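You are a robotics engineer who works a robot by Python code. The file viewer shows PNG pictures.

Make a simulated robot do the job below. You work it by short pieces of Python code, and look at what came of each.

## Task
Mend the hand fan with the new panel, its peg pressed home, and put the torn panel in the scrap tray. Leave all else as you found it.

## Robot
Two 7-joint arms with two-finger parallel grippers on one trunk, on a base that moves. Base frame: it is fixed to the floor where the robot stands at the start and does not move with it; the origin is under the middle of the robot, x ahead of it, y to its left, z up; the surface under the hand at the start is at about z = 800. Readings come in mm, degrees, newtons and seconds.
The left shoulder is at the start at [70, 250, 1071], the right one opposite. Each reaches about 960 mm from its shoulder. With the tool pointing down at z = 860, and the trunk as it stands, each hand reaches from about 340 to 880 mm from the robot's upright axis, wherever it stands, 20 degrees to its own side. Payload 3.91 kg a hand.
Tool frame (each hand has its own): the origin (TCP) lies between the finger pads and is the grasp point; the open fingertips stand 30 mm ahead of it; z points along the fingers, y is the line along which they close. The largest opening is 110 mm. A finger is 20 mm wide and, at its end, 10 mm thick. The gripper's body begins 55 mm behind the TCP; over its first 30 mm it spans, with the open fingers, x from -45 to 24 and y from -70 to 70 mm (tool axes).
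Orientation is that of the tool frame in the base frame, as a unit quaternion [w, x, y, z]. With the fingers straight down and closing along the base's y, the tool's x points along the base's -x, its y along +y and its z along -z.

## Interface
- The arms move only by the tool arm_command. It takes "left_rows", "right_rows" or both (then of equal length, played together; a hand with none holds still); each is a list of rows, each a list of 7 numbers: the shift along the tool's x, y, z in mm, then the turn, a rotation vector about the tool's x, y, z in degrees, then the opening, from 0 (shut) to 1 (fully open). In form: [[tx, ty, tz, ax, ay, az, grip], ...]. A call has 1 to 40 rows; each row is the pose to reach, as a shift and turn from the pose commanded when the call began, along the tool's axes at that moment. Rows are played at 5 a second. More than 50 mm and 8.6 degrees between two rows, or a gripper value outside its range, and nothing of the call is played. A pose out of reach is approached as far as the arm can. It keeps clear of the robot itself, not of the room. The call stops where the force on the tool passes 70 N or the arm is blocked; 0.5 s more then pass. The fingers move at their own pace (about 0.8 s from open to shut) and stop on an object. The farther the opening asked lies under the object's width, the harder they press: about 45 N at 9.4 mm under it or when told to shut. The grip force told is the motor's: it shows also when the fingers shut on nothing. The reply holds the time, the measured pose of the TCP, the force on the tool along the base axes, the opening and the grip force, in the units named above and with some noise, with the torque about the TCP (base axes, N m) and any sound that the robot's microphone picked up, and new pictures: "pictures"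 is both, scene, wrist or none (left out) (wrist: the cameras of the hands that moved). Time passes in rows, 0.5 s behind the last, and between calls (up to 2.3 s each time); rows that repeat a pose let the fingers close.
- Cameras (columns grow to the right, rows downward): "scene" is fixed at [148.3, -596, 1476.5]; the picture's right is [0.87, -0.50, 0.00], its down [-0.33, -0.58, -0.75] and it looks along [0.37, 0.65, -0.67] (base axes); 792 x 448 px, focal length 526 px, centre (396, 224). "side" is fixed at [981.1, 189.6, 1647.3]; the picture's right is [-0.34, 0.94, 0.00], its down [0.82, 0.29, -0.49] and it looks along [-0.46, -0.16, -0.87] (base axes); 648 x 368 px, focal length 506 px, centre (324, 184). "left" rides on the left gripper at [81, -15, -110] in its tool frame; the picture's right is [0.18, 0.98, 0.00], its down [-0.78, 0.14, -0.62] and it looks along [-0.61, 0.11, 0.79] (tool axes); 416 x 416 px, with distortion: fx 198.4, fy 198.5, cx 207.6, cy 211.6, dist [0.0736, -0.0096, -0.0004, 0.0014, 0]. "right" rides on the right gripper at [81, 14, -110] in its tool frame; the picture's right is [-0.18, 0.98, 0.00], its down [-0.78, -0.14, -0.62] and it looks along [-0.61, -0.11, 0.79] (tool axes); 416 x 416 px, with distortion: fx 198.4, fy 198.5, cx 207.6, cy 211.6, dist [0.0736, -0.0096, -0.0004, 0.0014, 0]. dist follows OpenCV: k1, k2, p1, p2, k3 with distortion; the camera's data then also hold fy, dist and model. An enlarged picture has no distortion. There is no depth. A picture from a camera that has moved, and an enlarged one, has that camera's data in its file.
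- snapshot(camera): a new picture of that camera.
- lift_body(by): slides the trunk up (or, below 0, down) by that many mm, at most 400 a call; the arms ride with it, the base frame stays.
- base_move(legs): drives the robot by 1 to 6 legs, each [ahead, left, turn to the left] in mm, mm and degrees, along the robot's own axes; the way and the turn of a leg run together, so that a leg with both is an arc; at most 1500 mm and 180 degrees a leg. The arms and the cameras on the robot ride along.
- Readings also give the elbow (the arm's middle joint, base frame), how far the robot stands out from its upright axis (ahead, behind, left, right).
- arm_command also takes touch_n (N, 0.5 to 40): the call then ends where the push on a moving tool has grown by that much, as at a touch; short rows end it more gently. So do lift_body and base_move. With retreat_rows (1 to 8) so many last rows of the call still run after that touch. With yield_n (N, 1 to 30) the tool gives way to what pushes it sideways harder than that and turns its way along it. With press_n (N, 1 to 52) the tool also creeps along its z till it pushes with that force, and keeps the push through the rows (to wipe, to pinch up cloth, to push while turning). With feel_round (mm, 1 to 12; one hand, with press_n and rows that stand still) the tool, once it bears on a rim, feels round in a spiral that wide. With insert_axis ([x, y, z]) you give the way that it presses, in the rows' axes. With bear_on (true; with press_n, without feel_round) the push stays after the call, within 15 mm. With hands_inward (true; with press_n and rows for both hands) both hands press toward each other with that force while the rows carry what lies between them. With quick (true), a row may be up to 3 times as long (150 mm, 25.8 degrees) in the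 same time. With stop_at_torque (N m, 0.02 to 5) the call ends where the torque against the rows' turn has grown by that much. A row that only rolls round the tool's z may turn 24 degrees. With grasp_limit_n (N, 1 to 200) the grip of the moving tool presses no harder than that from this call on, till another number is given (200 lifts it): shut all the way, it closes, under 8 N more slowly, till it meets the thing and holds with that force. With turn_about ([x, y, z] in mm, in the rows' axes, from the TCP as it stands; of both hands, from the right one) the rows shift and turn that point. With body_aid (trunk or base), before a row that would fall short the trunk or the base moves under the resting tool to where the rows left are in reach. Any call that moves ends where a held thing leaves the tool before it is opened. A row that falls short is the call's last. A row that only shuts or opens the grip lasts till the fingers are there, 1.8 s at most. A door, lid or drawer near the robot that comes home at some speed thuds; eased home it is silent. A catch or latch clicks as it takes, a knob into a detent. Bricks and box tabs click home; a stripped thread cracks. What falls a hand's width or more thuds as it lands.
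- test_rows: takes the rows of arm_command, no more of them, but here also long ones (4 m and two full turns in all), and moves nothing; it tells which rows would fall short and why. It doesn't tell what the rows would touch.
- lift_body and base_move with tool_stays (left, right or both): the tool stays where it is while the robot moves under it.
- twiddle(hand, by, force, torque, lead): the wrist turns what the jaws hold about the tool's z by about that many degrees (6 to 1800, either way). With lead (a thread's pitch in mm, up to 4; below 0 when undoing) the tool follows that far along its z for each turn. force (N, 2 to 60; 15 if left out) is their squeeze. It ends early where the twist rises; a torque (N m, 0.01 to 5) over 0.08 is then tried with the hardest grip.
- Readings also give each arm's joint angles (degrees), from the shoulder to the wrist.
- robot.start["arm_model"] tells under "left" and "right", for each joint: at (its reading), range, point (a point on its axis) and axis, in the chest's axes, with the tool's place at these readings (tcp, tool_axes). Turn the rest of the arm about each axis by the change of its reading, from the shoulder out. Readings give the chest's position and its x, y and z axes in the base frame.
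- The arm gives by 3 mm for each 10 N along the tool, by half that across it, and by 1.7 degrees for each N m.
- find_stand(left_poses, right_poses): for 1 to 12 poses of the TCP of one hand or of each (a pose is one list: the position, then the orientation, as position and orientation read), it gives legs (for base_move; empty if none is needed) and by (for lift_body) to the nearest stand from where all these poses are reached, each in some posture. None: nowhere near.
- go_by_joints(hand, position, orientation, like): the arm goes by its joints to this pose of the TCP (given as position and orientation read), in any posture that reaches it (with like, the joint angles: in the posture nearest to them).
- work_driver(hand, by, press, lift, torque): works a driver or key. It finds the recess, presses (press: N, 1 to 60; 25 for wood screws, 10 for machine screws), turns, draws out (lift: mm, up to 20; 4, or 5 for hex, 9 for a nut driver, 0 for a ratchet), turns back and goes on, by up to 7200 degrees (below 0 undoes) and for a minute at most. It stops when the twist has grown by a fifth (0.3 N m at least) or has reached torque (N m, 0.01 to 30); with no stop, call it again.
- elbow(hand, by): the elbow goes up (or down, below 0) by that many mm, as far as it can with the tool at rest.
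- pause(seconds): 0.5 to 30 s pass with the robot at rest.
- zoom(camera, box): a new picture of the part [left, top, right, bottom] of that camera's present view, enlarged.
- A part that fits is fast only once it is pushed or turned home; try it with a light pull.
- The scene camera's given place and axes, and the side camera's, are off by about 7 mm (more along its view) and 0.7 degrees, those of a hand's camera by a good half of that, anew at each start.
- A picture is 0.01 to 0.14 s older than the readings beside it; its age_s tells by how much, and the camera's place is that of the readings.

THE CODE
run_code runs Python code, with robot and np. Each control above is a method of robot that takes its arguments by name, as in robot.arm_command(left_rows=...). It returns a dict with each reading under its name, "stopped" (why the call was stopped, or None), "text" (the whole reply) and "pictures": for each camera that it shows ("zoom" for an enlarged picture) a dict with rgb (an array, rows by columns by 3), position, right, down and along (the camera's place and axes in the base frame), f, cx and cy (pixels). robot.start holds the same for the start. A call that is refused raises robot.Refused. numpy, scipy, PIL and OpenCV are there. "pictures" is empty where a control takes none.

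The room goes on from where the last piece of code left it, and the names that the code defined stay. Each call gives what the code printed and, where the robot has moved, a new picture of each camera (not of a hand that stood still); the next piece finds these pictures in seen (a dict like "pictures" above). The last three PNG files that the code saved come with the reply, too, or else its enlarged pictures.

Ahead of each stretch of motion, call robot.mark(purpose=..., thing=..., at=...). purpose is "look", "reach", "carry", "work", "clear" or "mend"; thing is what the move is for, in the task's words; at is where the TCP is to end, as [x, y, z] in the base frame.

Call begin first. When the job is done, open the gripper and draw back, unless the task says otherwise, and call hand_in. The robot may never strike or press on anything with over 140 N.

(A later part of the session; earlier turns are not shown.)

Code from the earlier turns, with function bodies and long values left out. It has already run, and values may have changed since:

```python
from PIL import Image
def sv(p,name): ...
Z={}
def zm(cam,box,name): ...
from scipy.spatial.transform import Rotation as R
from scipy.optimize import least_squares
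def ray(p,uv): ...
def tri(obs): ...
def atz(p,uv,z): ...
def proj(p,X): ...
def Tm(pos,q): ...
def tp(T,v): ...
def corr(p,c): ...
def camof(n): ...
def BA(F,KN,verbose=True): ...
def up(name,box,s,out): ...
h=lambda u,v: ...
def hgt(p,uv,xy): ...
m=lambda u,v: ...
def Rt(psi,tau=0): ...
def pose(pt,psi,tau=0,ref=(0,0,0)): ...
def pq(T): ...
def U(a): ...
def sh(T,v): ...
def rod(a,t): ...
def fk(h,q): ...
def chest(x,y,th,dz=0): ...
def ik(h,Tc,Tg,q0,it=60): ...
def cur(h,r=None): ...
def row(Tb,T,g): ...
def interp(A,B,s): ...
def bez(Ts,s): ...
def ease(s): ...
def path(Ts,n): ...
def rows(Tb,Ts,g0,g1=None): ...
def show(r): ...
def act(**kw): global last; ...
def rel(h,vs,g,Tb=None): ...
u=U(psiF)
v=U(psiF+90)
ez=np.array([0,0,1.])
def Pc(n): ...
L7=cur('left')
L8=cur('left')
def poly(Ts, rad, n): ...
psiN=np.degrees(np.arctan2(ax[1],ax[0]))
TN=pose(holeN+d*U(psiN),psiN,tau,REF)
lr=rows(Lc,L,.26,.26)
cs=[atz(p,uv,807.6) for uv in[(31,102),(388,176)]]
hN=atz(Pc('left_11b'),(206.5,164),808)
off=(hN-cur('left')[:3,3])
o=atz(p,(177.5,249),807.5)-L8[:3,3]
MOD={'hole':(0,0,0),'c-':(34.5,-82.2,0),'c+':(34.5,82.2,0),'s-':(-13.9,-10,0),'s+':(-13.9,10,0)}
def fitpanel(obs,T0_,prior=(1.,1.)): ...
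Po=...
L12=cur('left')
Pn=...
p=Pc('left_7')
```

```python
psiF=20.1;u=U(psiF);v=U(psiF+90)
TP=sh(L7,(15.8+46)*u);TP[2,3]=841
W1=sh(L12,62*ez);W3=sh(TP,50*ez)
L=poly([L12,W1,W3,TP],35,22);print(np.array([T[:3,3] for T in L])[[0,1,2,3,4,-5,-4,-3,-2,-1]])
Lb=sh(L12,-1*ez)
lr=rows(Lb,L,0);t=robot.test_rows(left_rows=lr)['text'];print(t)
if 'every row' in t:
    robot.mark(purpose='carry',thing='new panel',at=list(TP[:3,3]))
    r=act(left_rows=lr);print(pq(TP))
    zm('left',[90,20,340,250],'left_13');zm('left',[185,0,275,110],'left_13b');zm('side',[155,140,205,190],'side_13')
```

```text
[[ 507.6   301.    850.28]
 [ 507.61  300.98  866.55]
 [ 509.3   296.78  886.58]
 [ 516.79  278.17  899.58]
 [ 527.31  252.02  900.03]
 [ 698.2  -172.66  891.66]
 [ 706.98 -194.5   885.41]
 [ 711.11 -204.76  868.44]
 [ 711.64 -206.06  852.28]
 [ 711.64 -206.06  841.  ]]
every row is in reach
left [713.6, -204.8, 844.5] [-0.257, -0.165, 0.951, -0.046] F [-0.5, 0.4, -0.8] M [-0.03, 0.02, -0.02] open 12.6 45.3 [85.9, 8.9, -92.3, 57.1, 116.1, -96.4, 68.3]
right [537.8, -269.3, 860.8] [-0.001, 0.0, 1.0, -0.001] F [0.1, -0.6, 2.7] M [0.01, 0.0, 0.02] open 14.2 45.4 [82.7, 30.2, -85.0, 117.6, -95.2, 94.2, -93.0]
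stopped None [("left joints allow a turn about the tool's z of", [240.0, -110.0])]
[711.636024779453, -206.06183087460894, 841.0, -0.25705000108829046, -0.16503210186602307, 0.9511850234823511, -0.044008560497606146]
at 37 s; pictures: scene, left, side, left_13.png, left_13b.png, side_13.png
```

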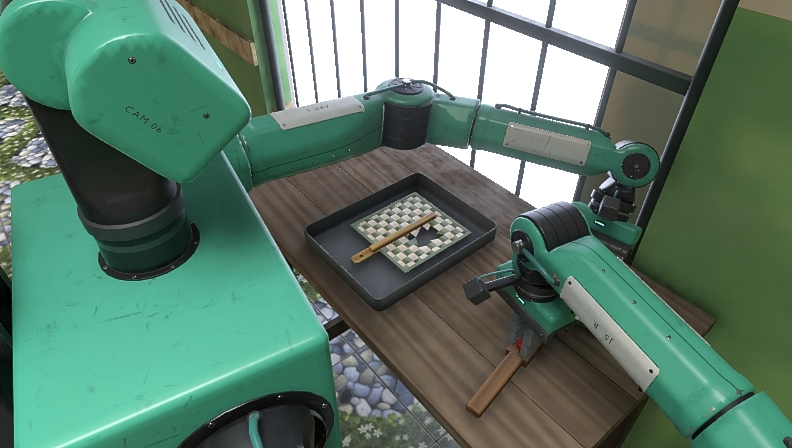

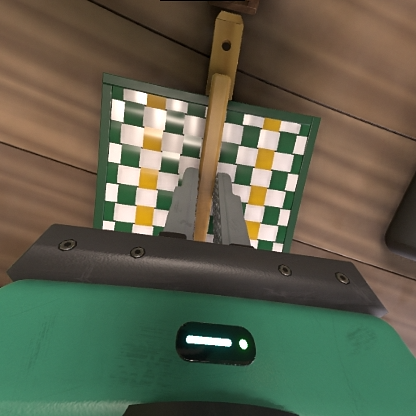

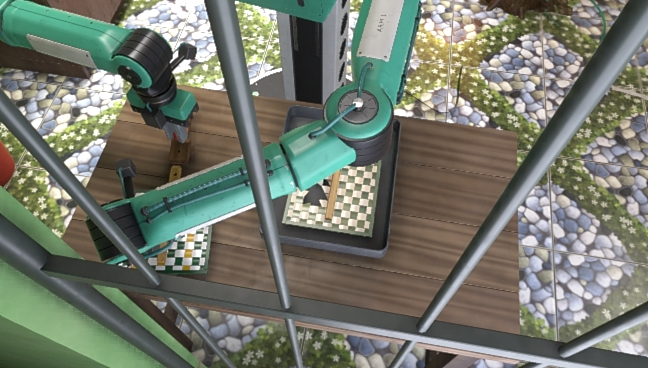

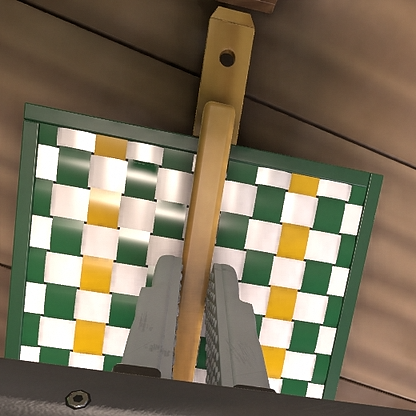

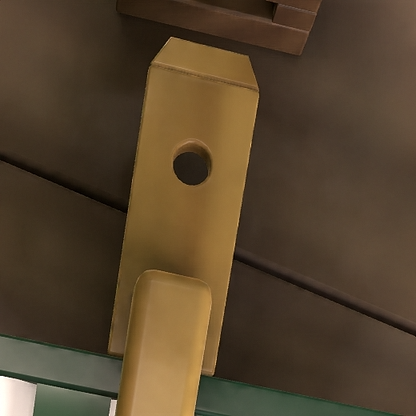

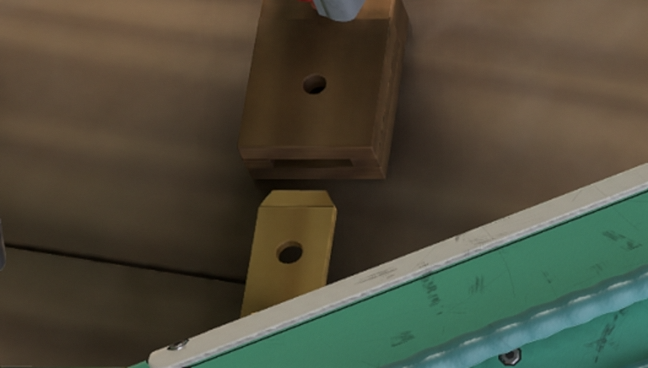

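```python
B=np.array([u,v,ez]);Q={}
for k,(a,b) in{'b-':((117,12),(254,179)),'b+':((301,55),(386,179)),'slot+':((272,23),(353,167)),'t-':((171,37),(272,190)),'t+':((249,55),(327,190)),'s-':((149,65),(259,206)),'s+':((259,89),(335,207)),'hole':((193.5,163),(290,252))}.items():
    Xk,e=tri([(Pc('left_13b'),a),(Pc('side_13'),b)]);Q[k]=Xk
o=(Q['b-']+Q['b+'])/2;print(o)
for k in Q: print(k,B@(Q[k]-o))
L13=cur('left');Pn13=L13@np.linalg.inv(L12)@Pn;print(Pn13)
ob=(atz(Pc('left_13b'),(117,12),798.3)+atz(Pc('left_13b'),(301,55),798.3))/2;print('left only',ob,B@(Pn13[:3,3]-ob))
ob=(atz(Pc('left_ref'),(105,73),798.3)+atz(Pc('left_ref'),(291,116),798.3))/2;print('ref',ob,B@(atz(Pc('left_ref'),(177.5,249),807.5)-ob))
```

```text
[ 578.73 -254.68  795.95]
b- [ -0.54 -17.96  -0.75]
b+ [ 0.54 17.96  0.75]
slot+ [ 0.69 10.63  6.8 ]
t- [12.12 -7.54 14.08]
t+ [11.6   6.66 13.27]
s- [ 16.4  -10.65  12.95]
s+ [16.69  9.39 13.24]
hole [30.99 -0.3  13.92]
[[   0.94   -0.35   -0.    608.52]
 [   0.35    0.94    0.02 -242.85]
 [  -0.     -0.02    1.    812.76]
 [   0.      0.      0.      1.  ]]
left only [ 580.41 -254.14  798.3 ] [30.27  0.94 14.46]
ref [ 580.4  -252.28  798.3 ] [31.49 -0.45  9.2 ]
at 37 s; pictures: none, as the robot has not moved
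```

```python
robot.mark(purpose='work',thing='new panel',at=list(L13[:3,3]-51*u-4.7*ez))
r=act(left_rows=rel('left',[-1.5*u-2*ez,-4*u-3.8*ez,-7*u-4.5*ez,-10*u-4.5*ez],0),right_rows=rel('right',[-.7*ez]+[-1.4*ez]*3,0))
zm('left',[185,0,275,110],'left_14b');zm('side',[155,140,205,190],'side_14');print(B@(cur('left')[:3,3]-L13[:3,3]))
```

```text
left [704.5, -209.7, 840.2] [-0.256, -0.165, 0.952, -0.046] F [0.2, 0.4, 3.2] M [0.03, -0.02, -0.03] open 12.6 45.2 [86.7, 9.4, -94.2, 59.4, 117.7, -94.5, 69.4]
right [537.8, -269.2, 860.7] [0.0, 0.0, 1.0, 0.0] F [-0.5, -0.1, 5.0] M [-0.03, 0.0, 0.01] open 14.2 45.4 [82.8, 30.1, -84.9, 117.6, -95.0, 94.2, -93.0]
stopped None [("left joints allow a turn about the tool's z of", [240.0, -110.0]), ("right joints allow a turn about the tool's z of", [270.0, -70.0])]
[-10.23  -1.47  -4.3 ]
at 38 s; pictures: scene, left, side, left_14b.png, side_14.png
```

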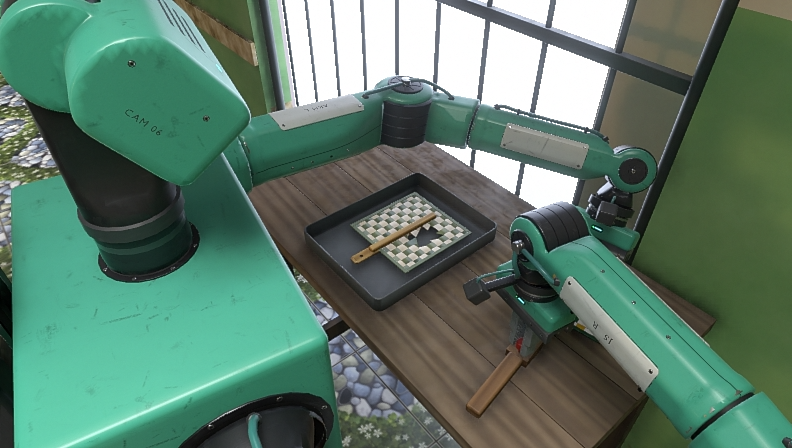

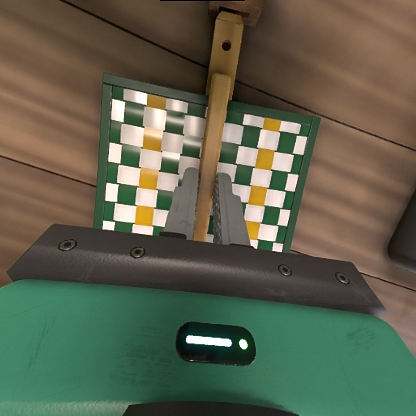

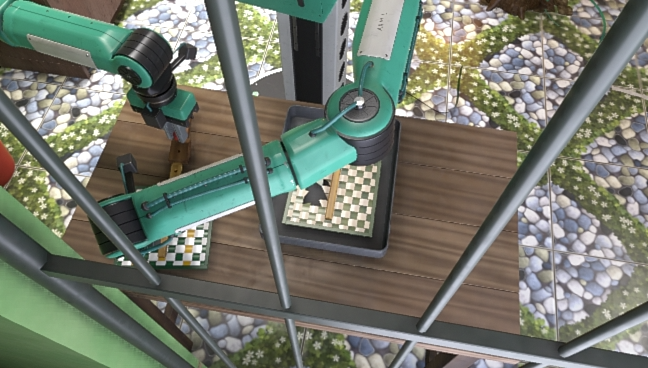

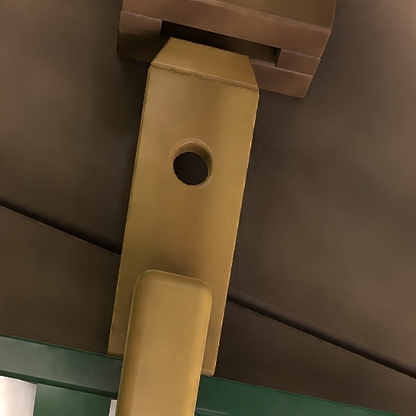

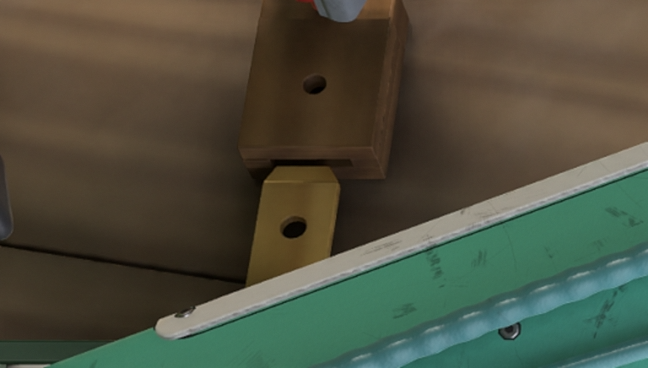

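```python
L14=cur('left')
ss=(1,3,6,10,15,20,25,30,34,37,39,40.3,41.3)
r=act(left_rows=rel('left',[-s*u+1.3*v+.3*ez for s in ss],0),touch_n=4)
zm('left',[185,0,275,110],'left_15b');zm('side',[155,140,205,190],'side_15');zm('scene',[495,300,565,370],'scene_15');print(B@(cur('left')[:3,3]-L14[:3,3]))
```

```text
left [664.5, -221.3, 840.8] [-0.256, -0.165, 0.951, -0.046] F [1.4, 0.3, -0.1] M [0.04, -0.04, 0.05] open 12.6 45.1 [86.2, 12.0, -93.4, 69.3, 117.2, -91.5, 76.2]
right [537.9, -269.1, 860.7] [-0.001, 0.0, 1.0, 0.0] F [-0.1, 0.3, 4.8] M [-0.01, -0.01, -0.02] open 14.2 45.0 [82.8, 30.1, -84.9, 117.6, -95.0, 94.2, -93.0]
stopped None [("left joints allow a turn about the tool's z of", [250.0, -120.0])]
[-41.55   2.85   0.6 ]
at 41 s; pictures: scene, left, side, left_15b.png, side_15.png, scene_15.png
```

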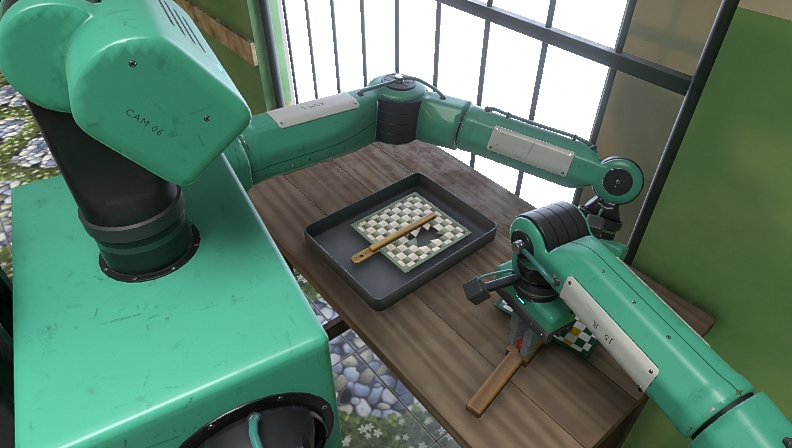

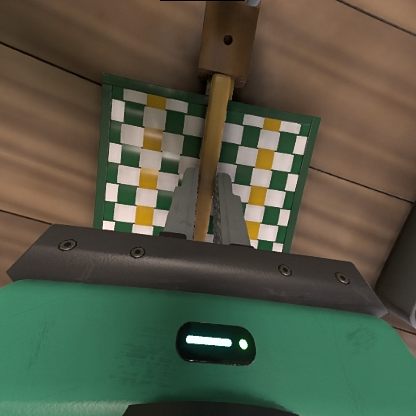

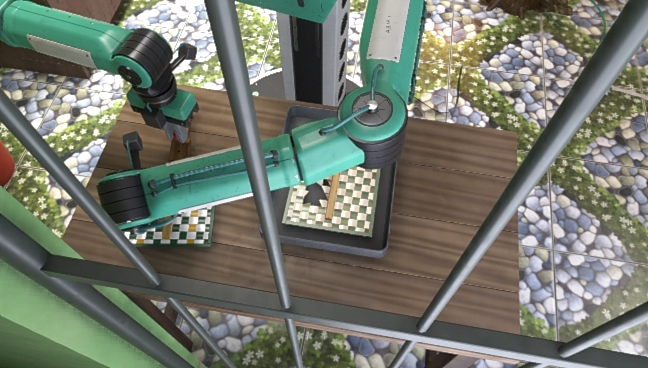

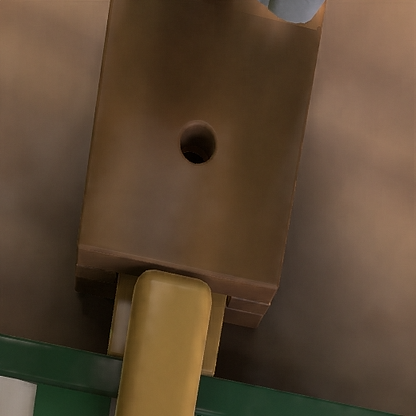

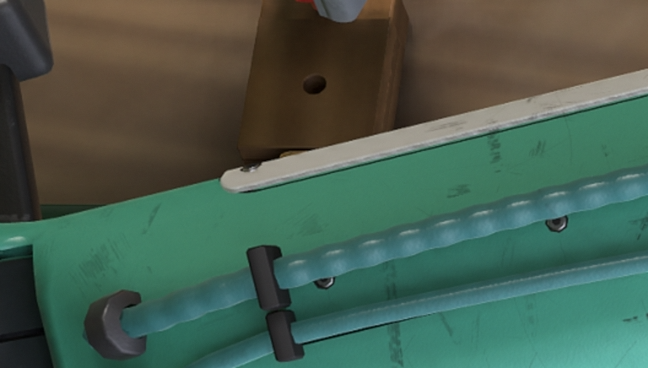

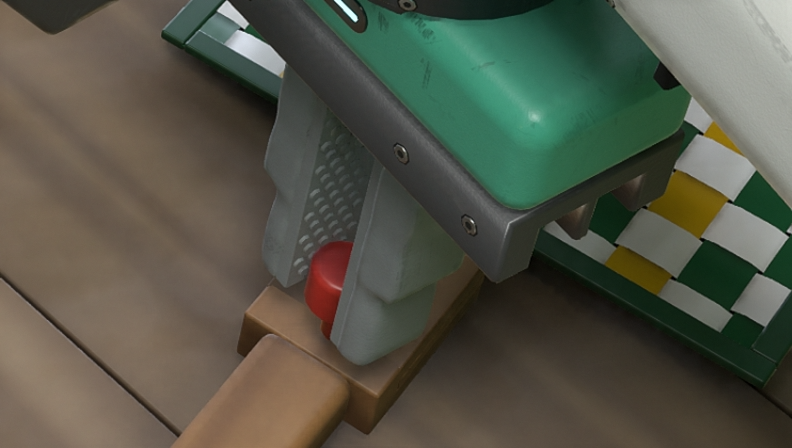

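```python
p=Pc('left_15b');a=atz(p,(198.5,142),814.2);b=atz(p,(193.5,163),807.8);print(a,b,B@(b-a))
# same measure for the old panel when it was seated
p7=Pc('left_7');a7=atz(p7,(185.5,186),814.2);b7=tp(L7@np.linalg.inv(L8),atz(Pc('left_ref'),(177.5,249),808.3));print(a7,b7,B@(b7-a7))
z=robot.zoom(camera='left',box=[213,25,243,55])['pictures']['zoom'];Image.fromarray(np.clip((z['rgb']/255.)**.6*400,0,255).astype(np.uint8)).save('h.png')
```

```text
[ 560.33 -260.45  814.2 ] [ 559.78 -260.52  807.8 ] [-0.55  0.12 -6.4 ]
[ 560.51 -260.41  814.2 ] [ 563.14 -260.39  807.8 ] [ 2.48 -0.89 -6.4 ]
at 41 s; pictures: h.png
```

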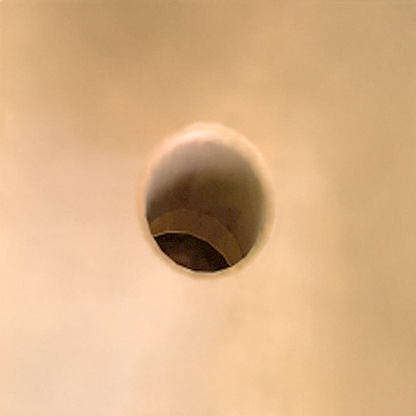

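```python
Rc=cur('right');tg=np.array([561.2,-259.9,863.]);D=tg-Rc[:3,3];D[2]=0
robot.mark(purpose='carry',thing='peg',at=list(tg))
r=act(right_rows=rel('right',[3.5*ez,.12*D+6*ez,.4*D+7*ez,.72*D+6.5*ez,.94*D+5*ez,D+3.7*ez],0))
zm('left',[200,0,260,60],'left_16');zm('side',[160,135,196,171],'side_16');zm('scene',[510,318,546,354],'scene_16');zm('right',[190,155,235,200],'right_16')
def mont(ns,out,gam=.7):
    ims=[]
    for n in ns:
        a=Z[n]['rgb'];ims.append(np.pad((255*(a/255.)**gam).astype(np.uint8),((0,448-a.shape[0]),(0,0),(0,0))))
    Image.fromarray(np.hstack(ims)).save(out)
mont(['left_16','right_16'],'m1.png');mont(['side_16'],'m2.png');mont(['scene_16'],'m3.png')
```

```text
left [664.0, -221.5, 840.8] [-0.257, -0.165, 0.951, -0.046] F [1.4, -0.3, -0.4] M [0.05, -0.03, 0.01] open 12.5 44.7 [86.2, 12.0, -93.4, 69.4, 117.2, -91.5, 76.2]
right [562.5, -259.4, 862.5] [-0.001, 0.0, 1.0, 0.0] F [0.3, -0.6, -0.3] M [-0.04, 0.01, 0.0] open 14.2 45.1 [83.2, 28.3, -84.7, 113.0, -94.9, 94.3, -95.8]
stopped None [("right joints allow a turn about the tool's z of", [270.0, -70.0])]
at 42 s; pictures: scene, right, side, m1.png, m2.png, m3.png
```

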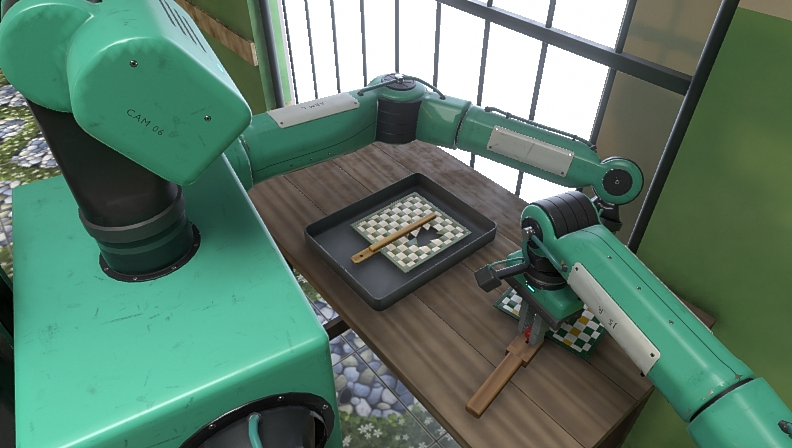

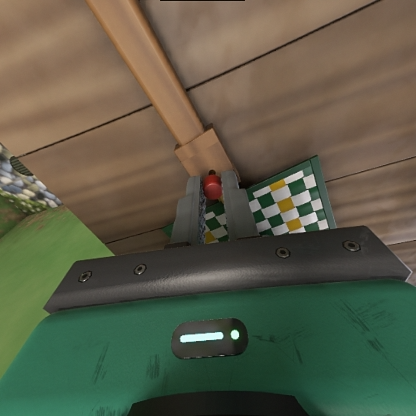

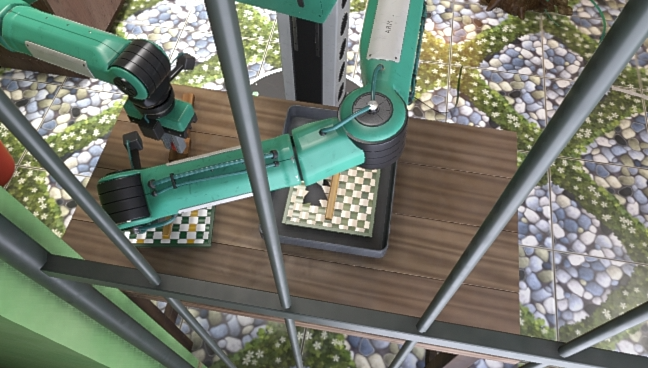

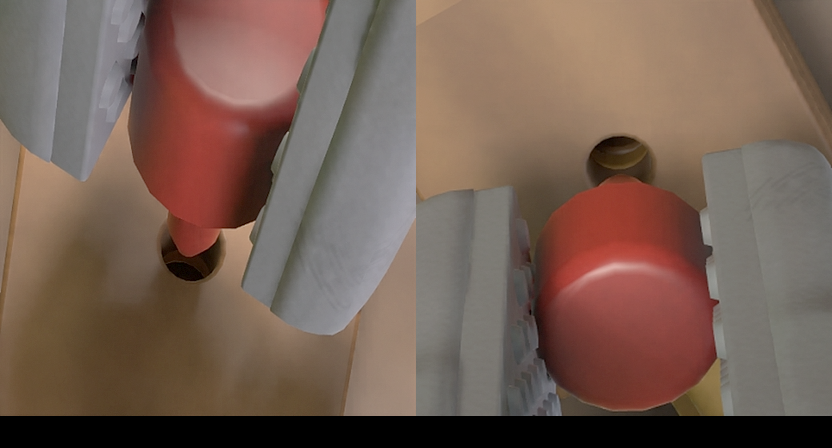

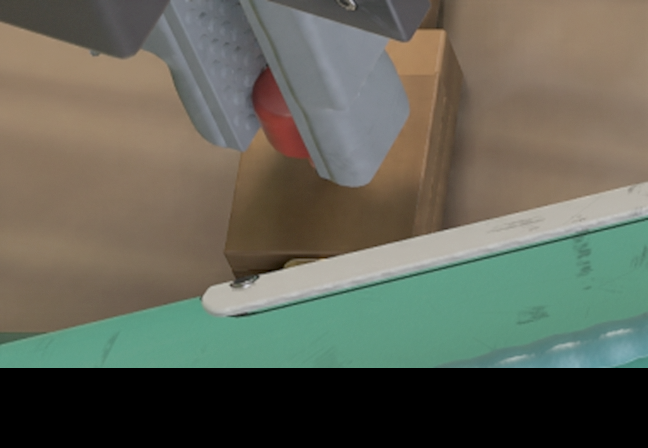

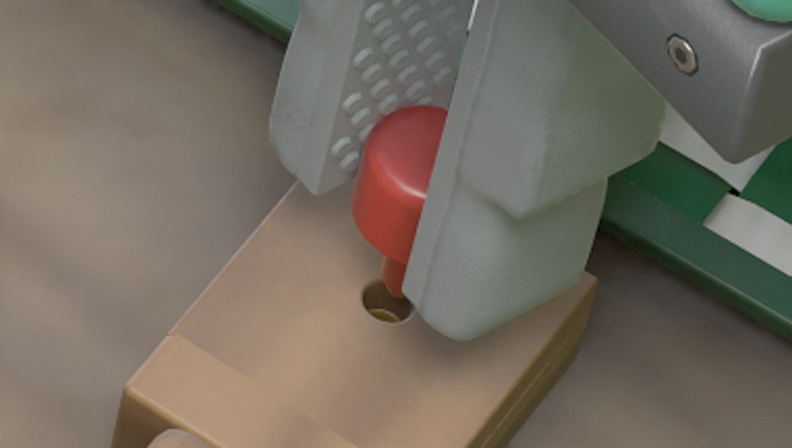

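```python
h_=tri([(Pc('left_16'),(191,250)),(Pc('scene_16'),(387,301))])[0];t_=tri([(Pc('left_16'),(190.5,247)),(Pc('scene_16'),(403,290))])[0];e=h_-t_;print(e);e[2]=0
e=.5*e+.5*np.array([-1.3,-.5,0]);print(e)
robot.mark(purpose='work',thing='peg',at=[561.1,-259.9,846.5])
r=act(right_rows=rel('right',[e-k*ez for k in(.5,2,4,6.5,9,11.5,14)],0),touch_n=10)
zm('left',[185,0,275,110],'left_17');zm('scene',[495,300,565,370],'scene_17');zm('right',[150,140,260,240],'right_17');
```

```text
[-1.32  0.26 -2.05]
[-1.31 -0.12  0.  ]
left [663.5, -222.1, 841.1] [-0.256, -0.165, 0.952, -0.046] F [0.3, 0.2, 0.1] M [0.05, -0.02, -0.02] open 12.5 44.9 [86.2, 12.0, -93.4, 69.4, 117.2, -91.5, 76.2]
right [559.1, -260.4, 848.7] [0.0, 0.0, 1.0, -0.001] F [0.2, -0.8, 7.3] M [-0.06, -0.01, -0.01] open 14.2 45.8 [82.2, 28.4, -85.4, 113.1, -96.2, 93.5, -95.7]
stopped None [("right joints allow a turn about the tool's z of", [270.0, -70.0])]
at 44 s; pictures: scene, right, side, left_17.png, scene_17.png, right_17.png
```

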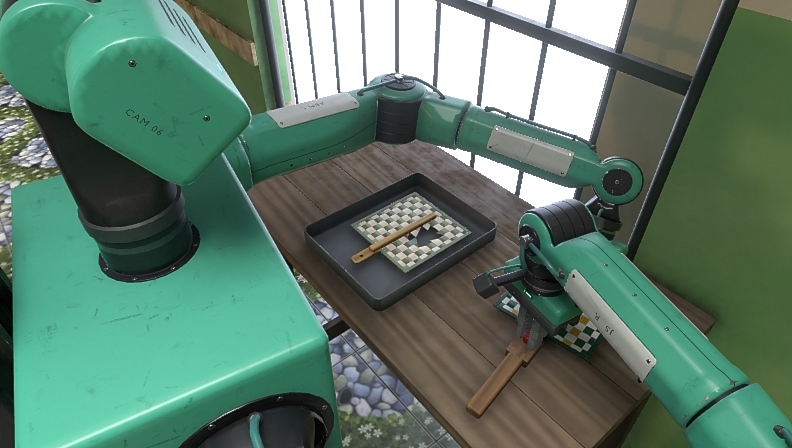

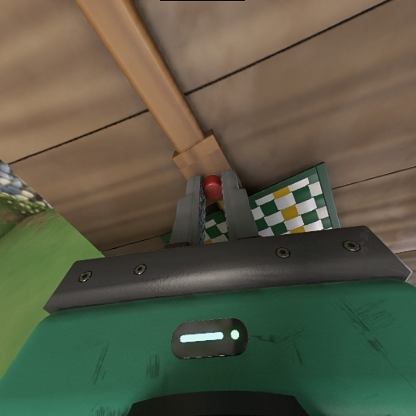

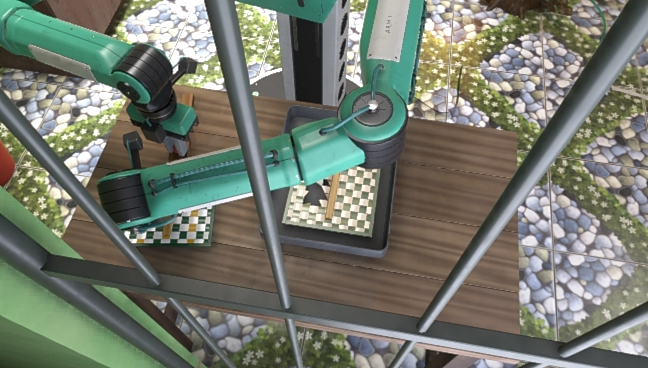

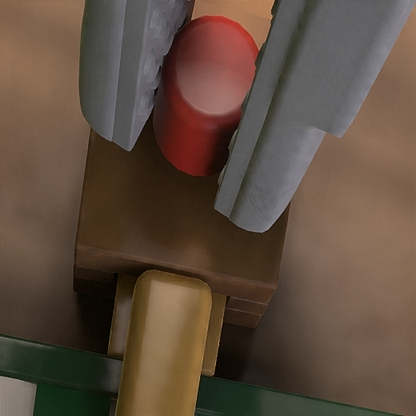

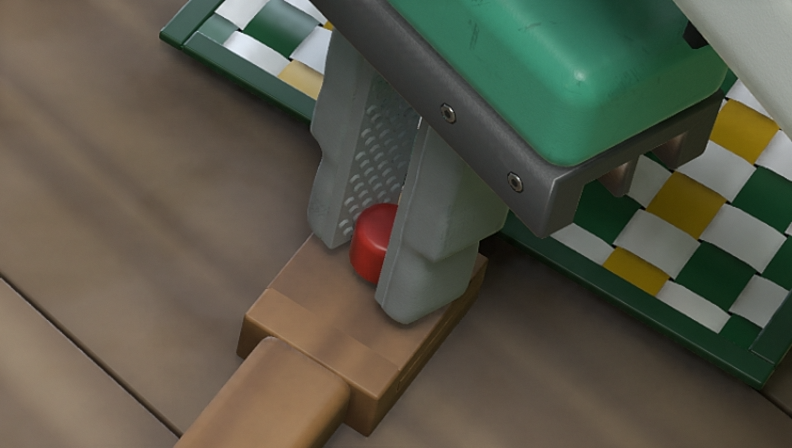

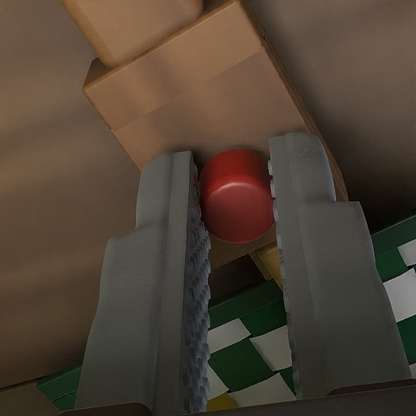

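```python
r=act(right_rows=rel('right',[-k*ez for k in(1.5,3,4.5,6,7.5)],0))
zm('left',[185,0,275,110],'left_18');zm('scene',[495,300,565,370],'scene_18');zm('right',[150,140,260,240],'right_18');mont(['right_4','right_18'],'m1.png')
```

```text
left [663.4, -222.2, 841.3] [-0.256, -0.165, 0.951, -0.046] F [1.2, 0.6, -0.6] M [0.01, -0.08, 0.01] open 12.6 45.3 [86.2, 11.9, -93.4, 69.3, 117.2, -91.4, 76.2]
right [559.5, -259.9, 846.6] [0.0, 0.0, 1.0, 0.0] F [-0.7, -2.4, 15.4] M [-0.07, 0.02, 0.01] open 14.2 44.9 [81.8, 28.4, -85.7, 113.0, -96.7, 93.2, -95.8]
stopped None [("right joints allow a turn about the tool's z of", [270.0, -70.0]), ('heard', 'snap')]
at 45 s; pictures: scene, right, side, scene_18.png, right_18.png, m1.png
```

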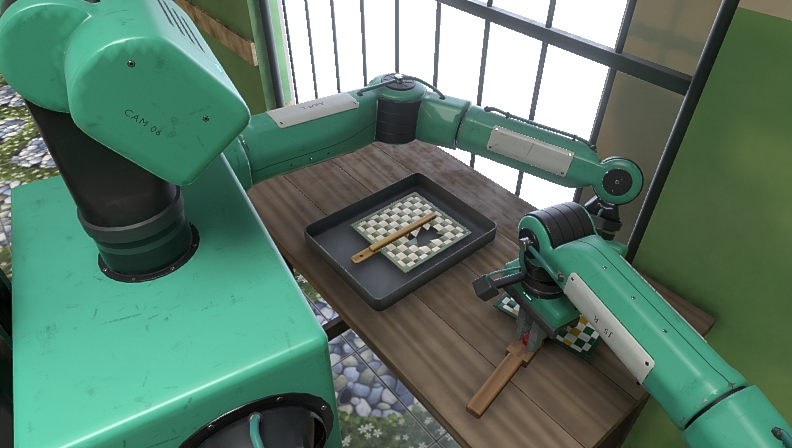

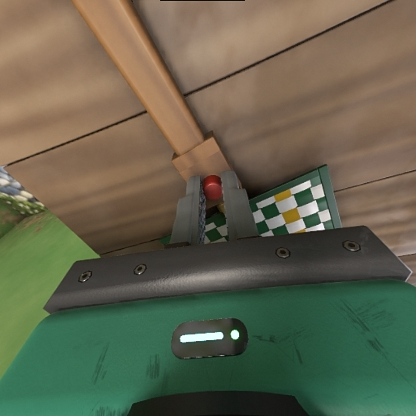

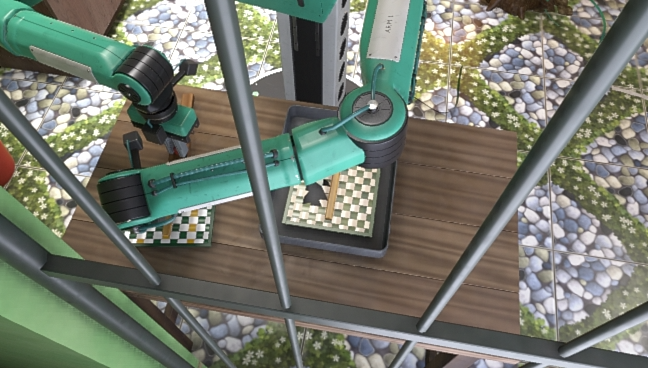

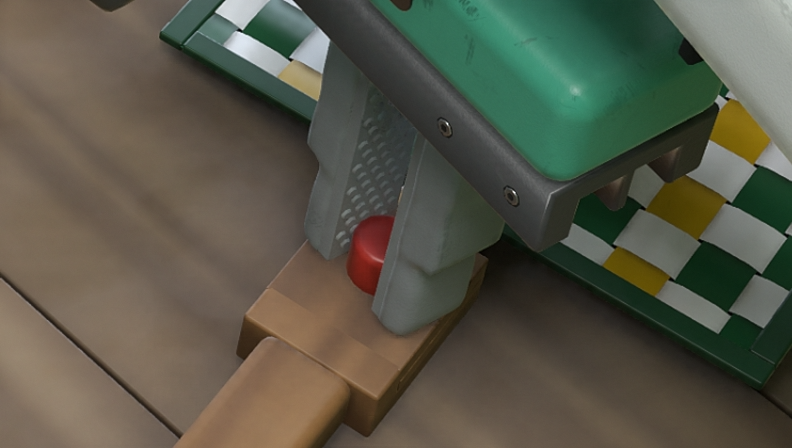

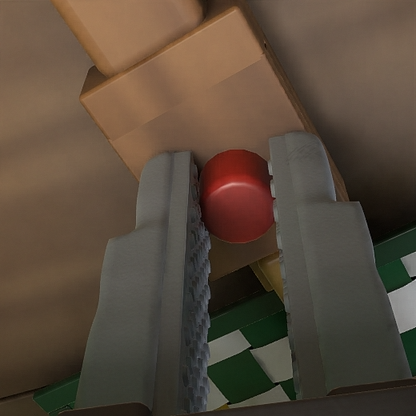

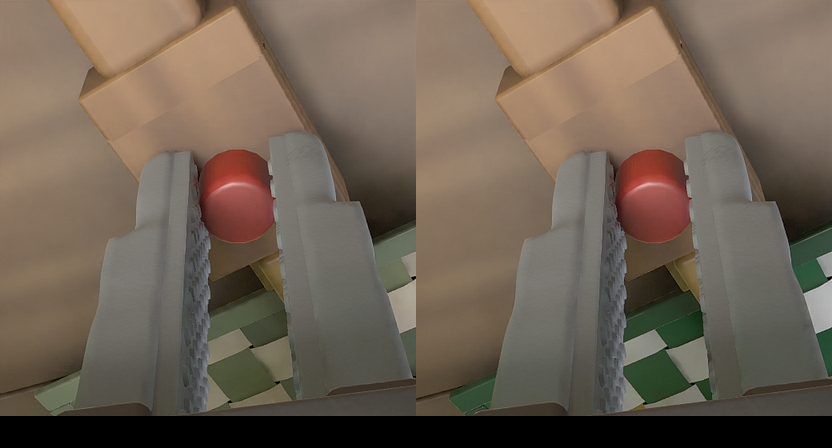

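```python
robot.mark(purpose='work',thing='peg',at=[559.5,-259.9,848])
r=act(right_rows=rel('right',[k*ez for k in(2.5,4.5,6,7.3,7.3,7.3)],0))
zm('right',[150,140,260,240],'right_19');mont(['right_18','right_19'],'m1.png')
```

```text
left [663.7, -222.0, 841.5] [-0.258, -0.166, 0.95, -0.048] F [0.3, -1.0, 0.7] M [-0.05, 0.12, 0.0] open 12.6 45.4 [86.2, 12.0, -93.3, 69.3, 117.4, -91.6, 76.1]
right [559.7, -260.7, 848.5] [-0.001, 0.0, 1.0, -0.001] F [-0.7, -0.7, -2.3] M [-0.03, 0.02, 0.0] open 14.2 44.7 [82.0, 28.4, -85.5, 113.1, -96.4, 93.4, -95.7]
stopped None [('left_mean force', [-0.04, 0.11, 0.65]), ('right_mean force', [-0.12, 0.16, -1.66]), ("right joints allow a turn about the tool's z of", [270.0, -70.0])]
at 47 s; pictures: scene, side, right_19.png, m1.png
```

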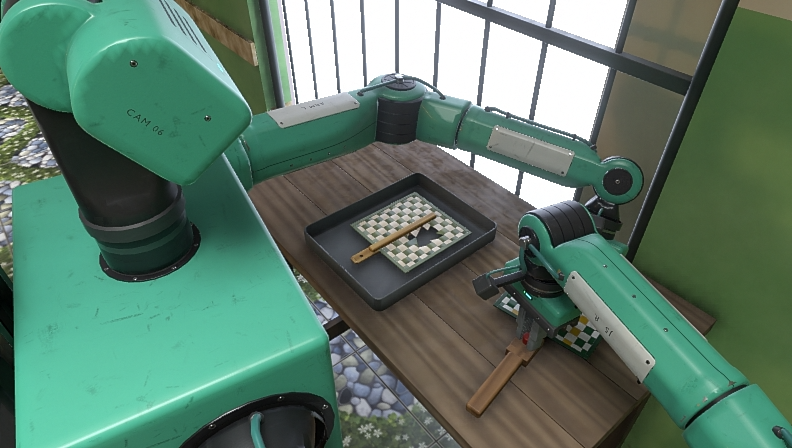

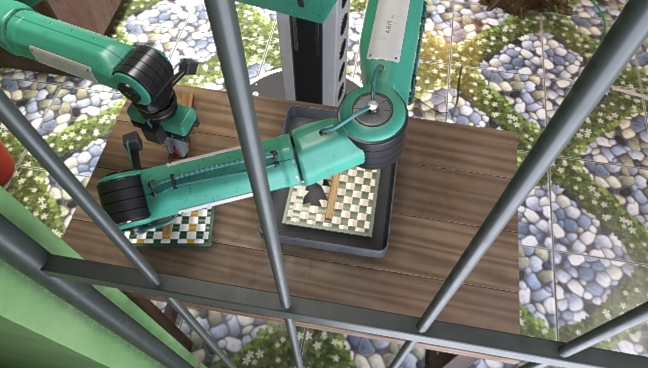

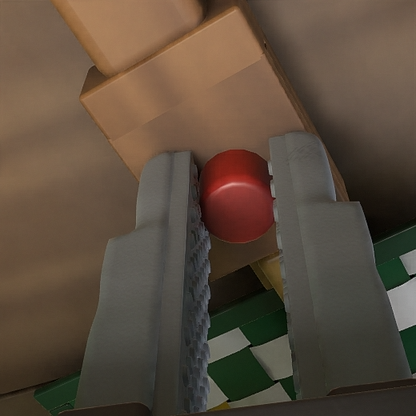

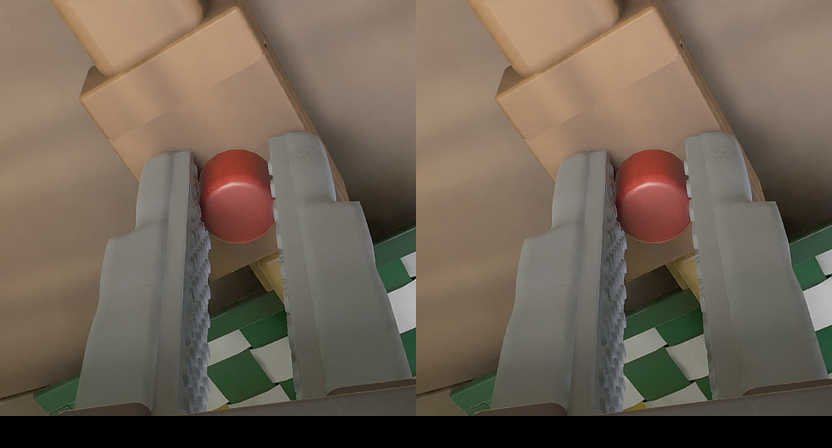

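```python
Lc,Rc=cur('left'),cur('right')
La,Ra=sh(Lc,-.6*ez),sh(Rc,-3.2*ez)
LE,RE=sh(Lc,[-25,90,130]),sh(Rc,[-25,-40,140])
lr=rel('left',[-.6*ez]*4,[0,0,.16,.27])+rows(Lc,path([La,sh(La,55*ez),sh(La,95*ez),LE],8),.27,.7)
rr=rel('right',[-3.2*ez]*4,[0,0,.18,.3])+rows(Rc,path([Ra,sh(Ra,55*ez),sh(Ra,95*ez),RE],8),.3,.7)
t=robot.test_rows(left_rows=lr,right_rows=rr)['text'];print(t)
if 'every row' in t:
    robot.mark(purpose='clear',thing='hand fan',at=list(RE[:3,3]))
    r=act(left_rows=lr,right_rows=rr)
    zm('scene',[485,300,575,390],'scene_20');zm('right',[140,40,340,240],'right_20');zm('scene',[290,160,510,320],'scene_21')
    Image.fromarray(np.vstack([Z['scene_sock']['rgb'],Z['scene_20']['rgb']])).save('cmp.png')
```

```text
every row is in reach
left [639.8, -132.8, 971.9] [-0.256, -0.165, 0.951, -0.044] F [0.4, 0.1, -0.3] M [-0.02, -0.01, 0.01] open 76.4 0.1 [95.5, 25.2, -88.3, 82.5, 124.2, -100.3, 81.1]
right [535.4, -301.4, 987.0] [-0.001, 0.0, 1.0, 0.001] F [0.3, 0.2, 0.7] M [0.0, -0.02, 0.02] open 77.3 0.1 [95.7, 34.1, -78.7, 118.0, -79.0, 100.3, -94.6]
stopped None [("left joints allow a turn about the tool's z of", [260.0, -120.0]), ("right joints allow a turn about the tool's z of", [270.0, -70.0])]
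at 50 s; pictures: scene, right, left, side, right_20.png, scene_21.png, cmp.png
```

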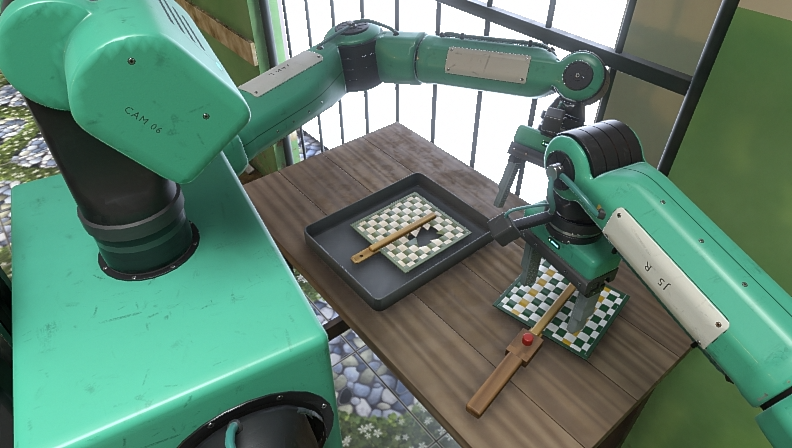

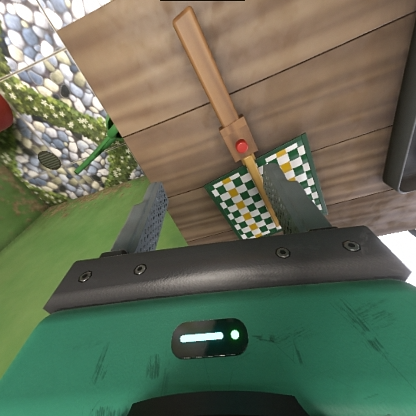

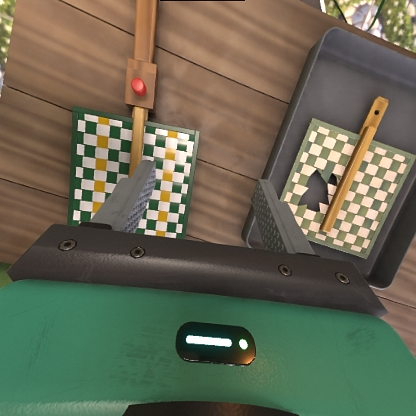

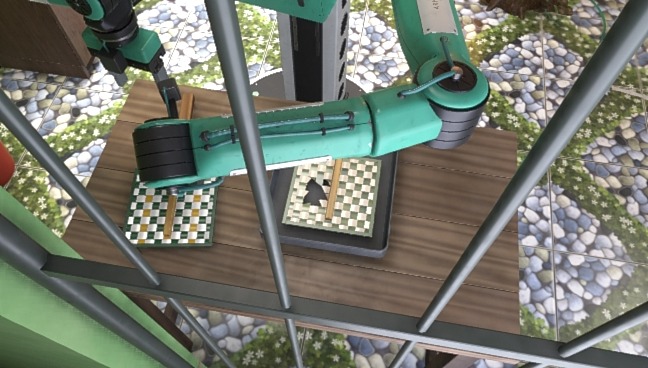

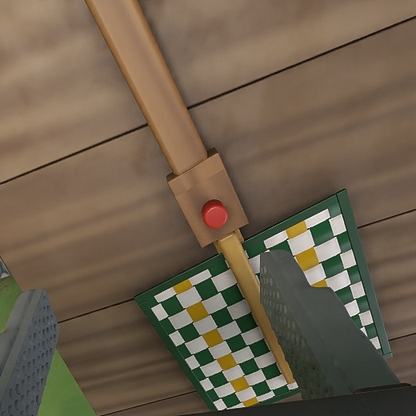

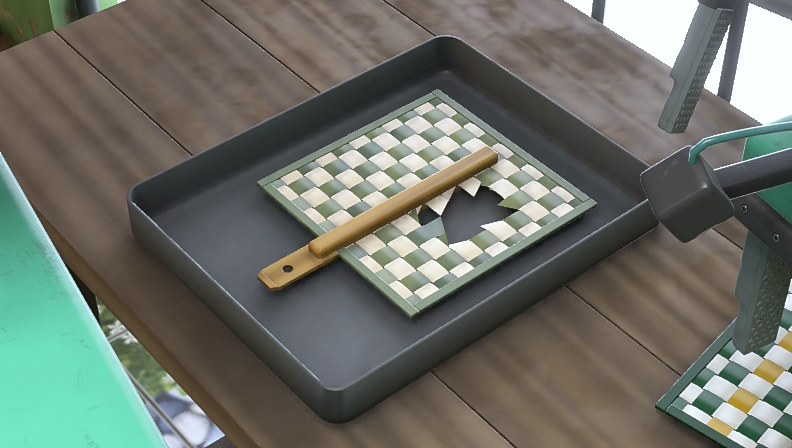

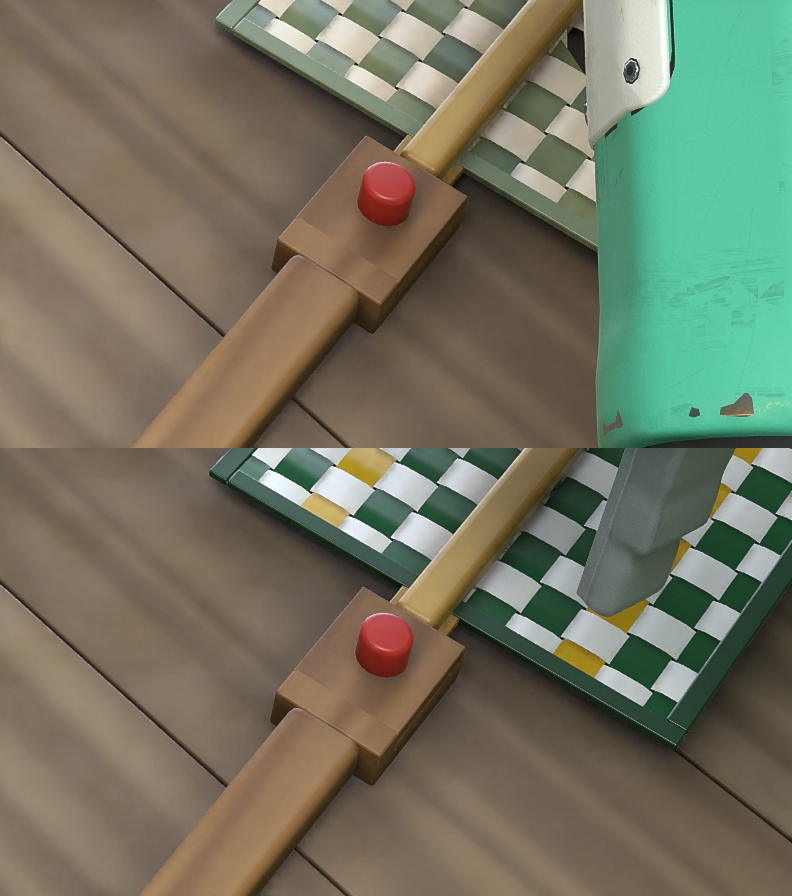

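Request:
hand_in()

```text
Handed in.
```

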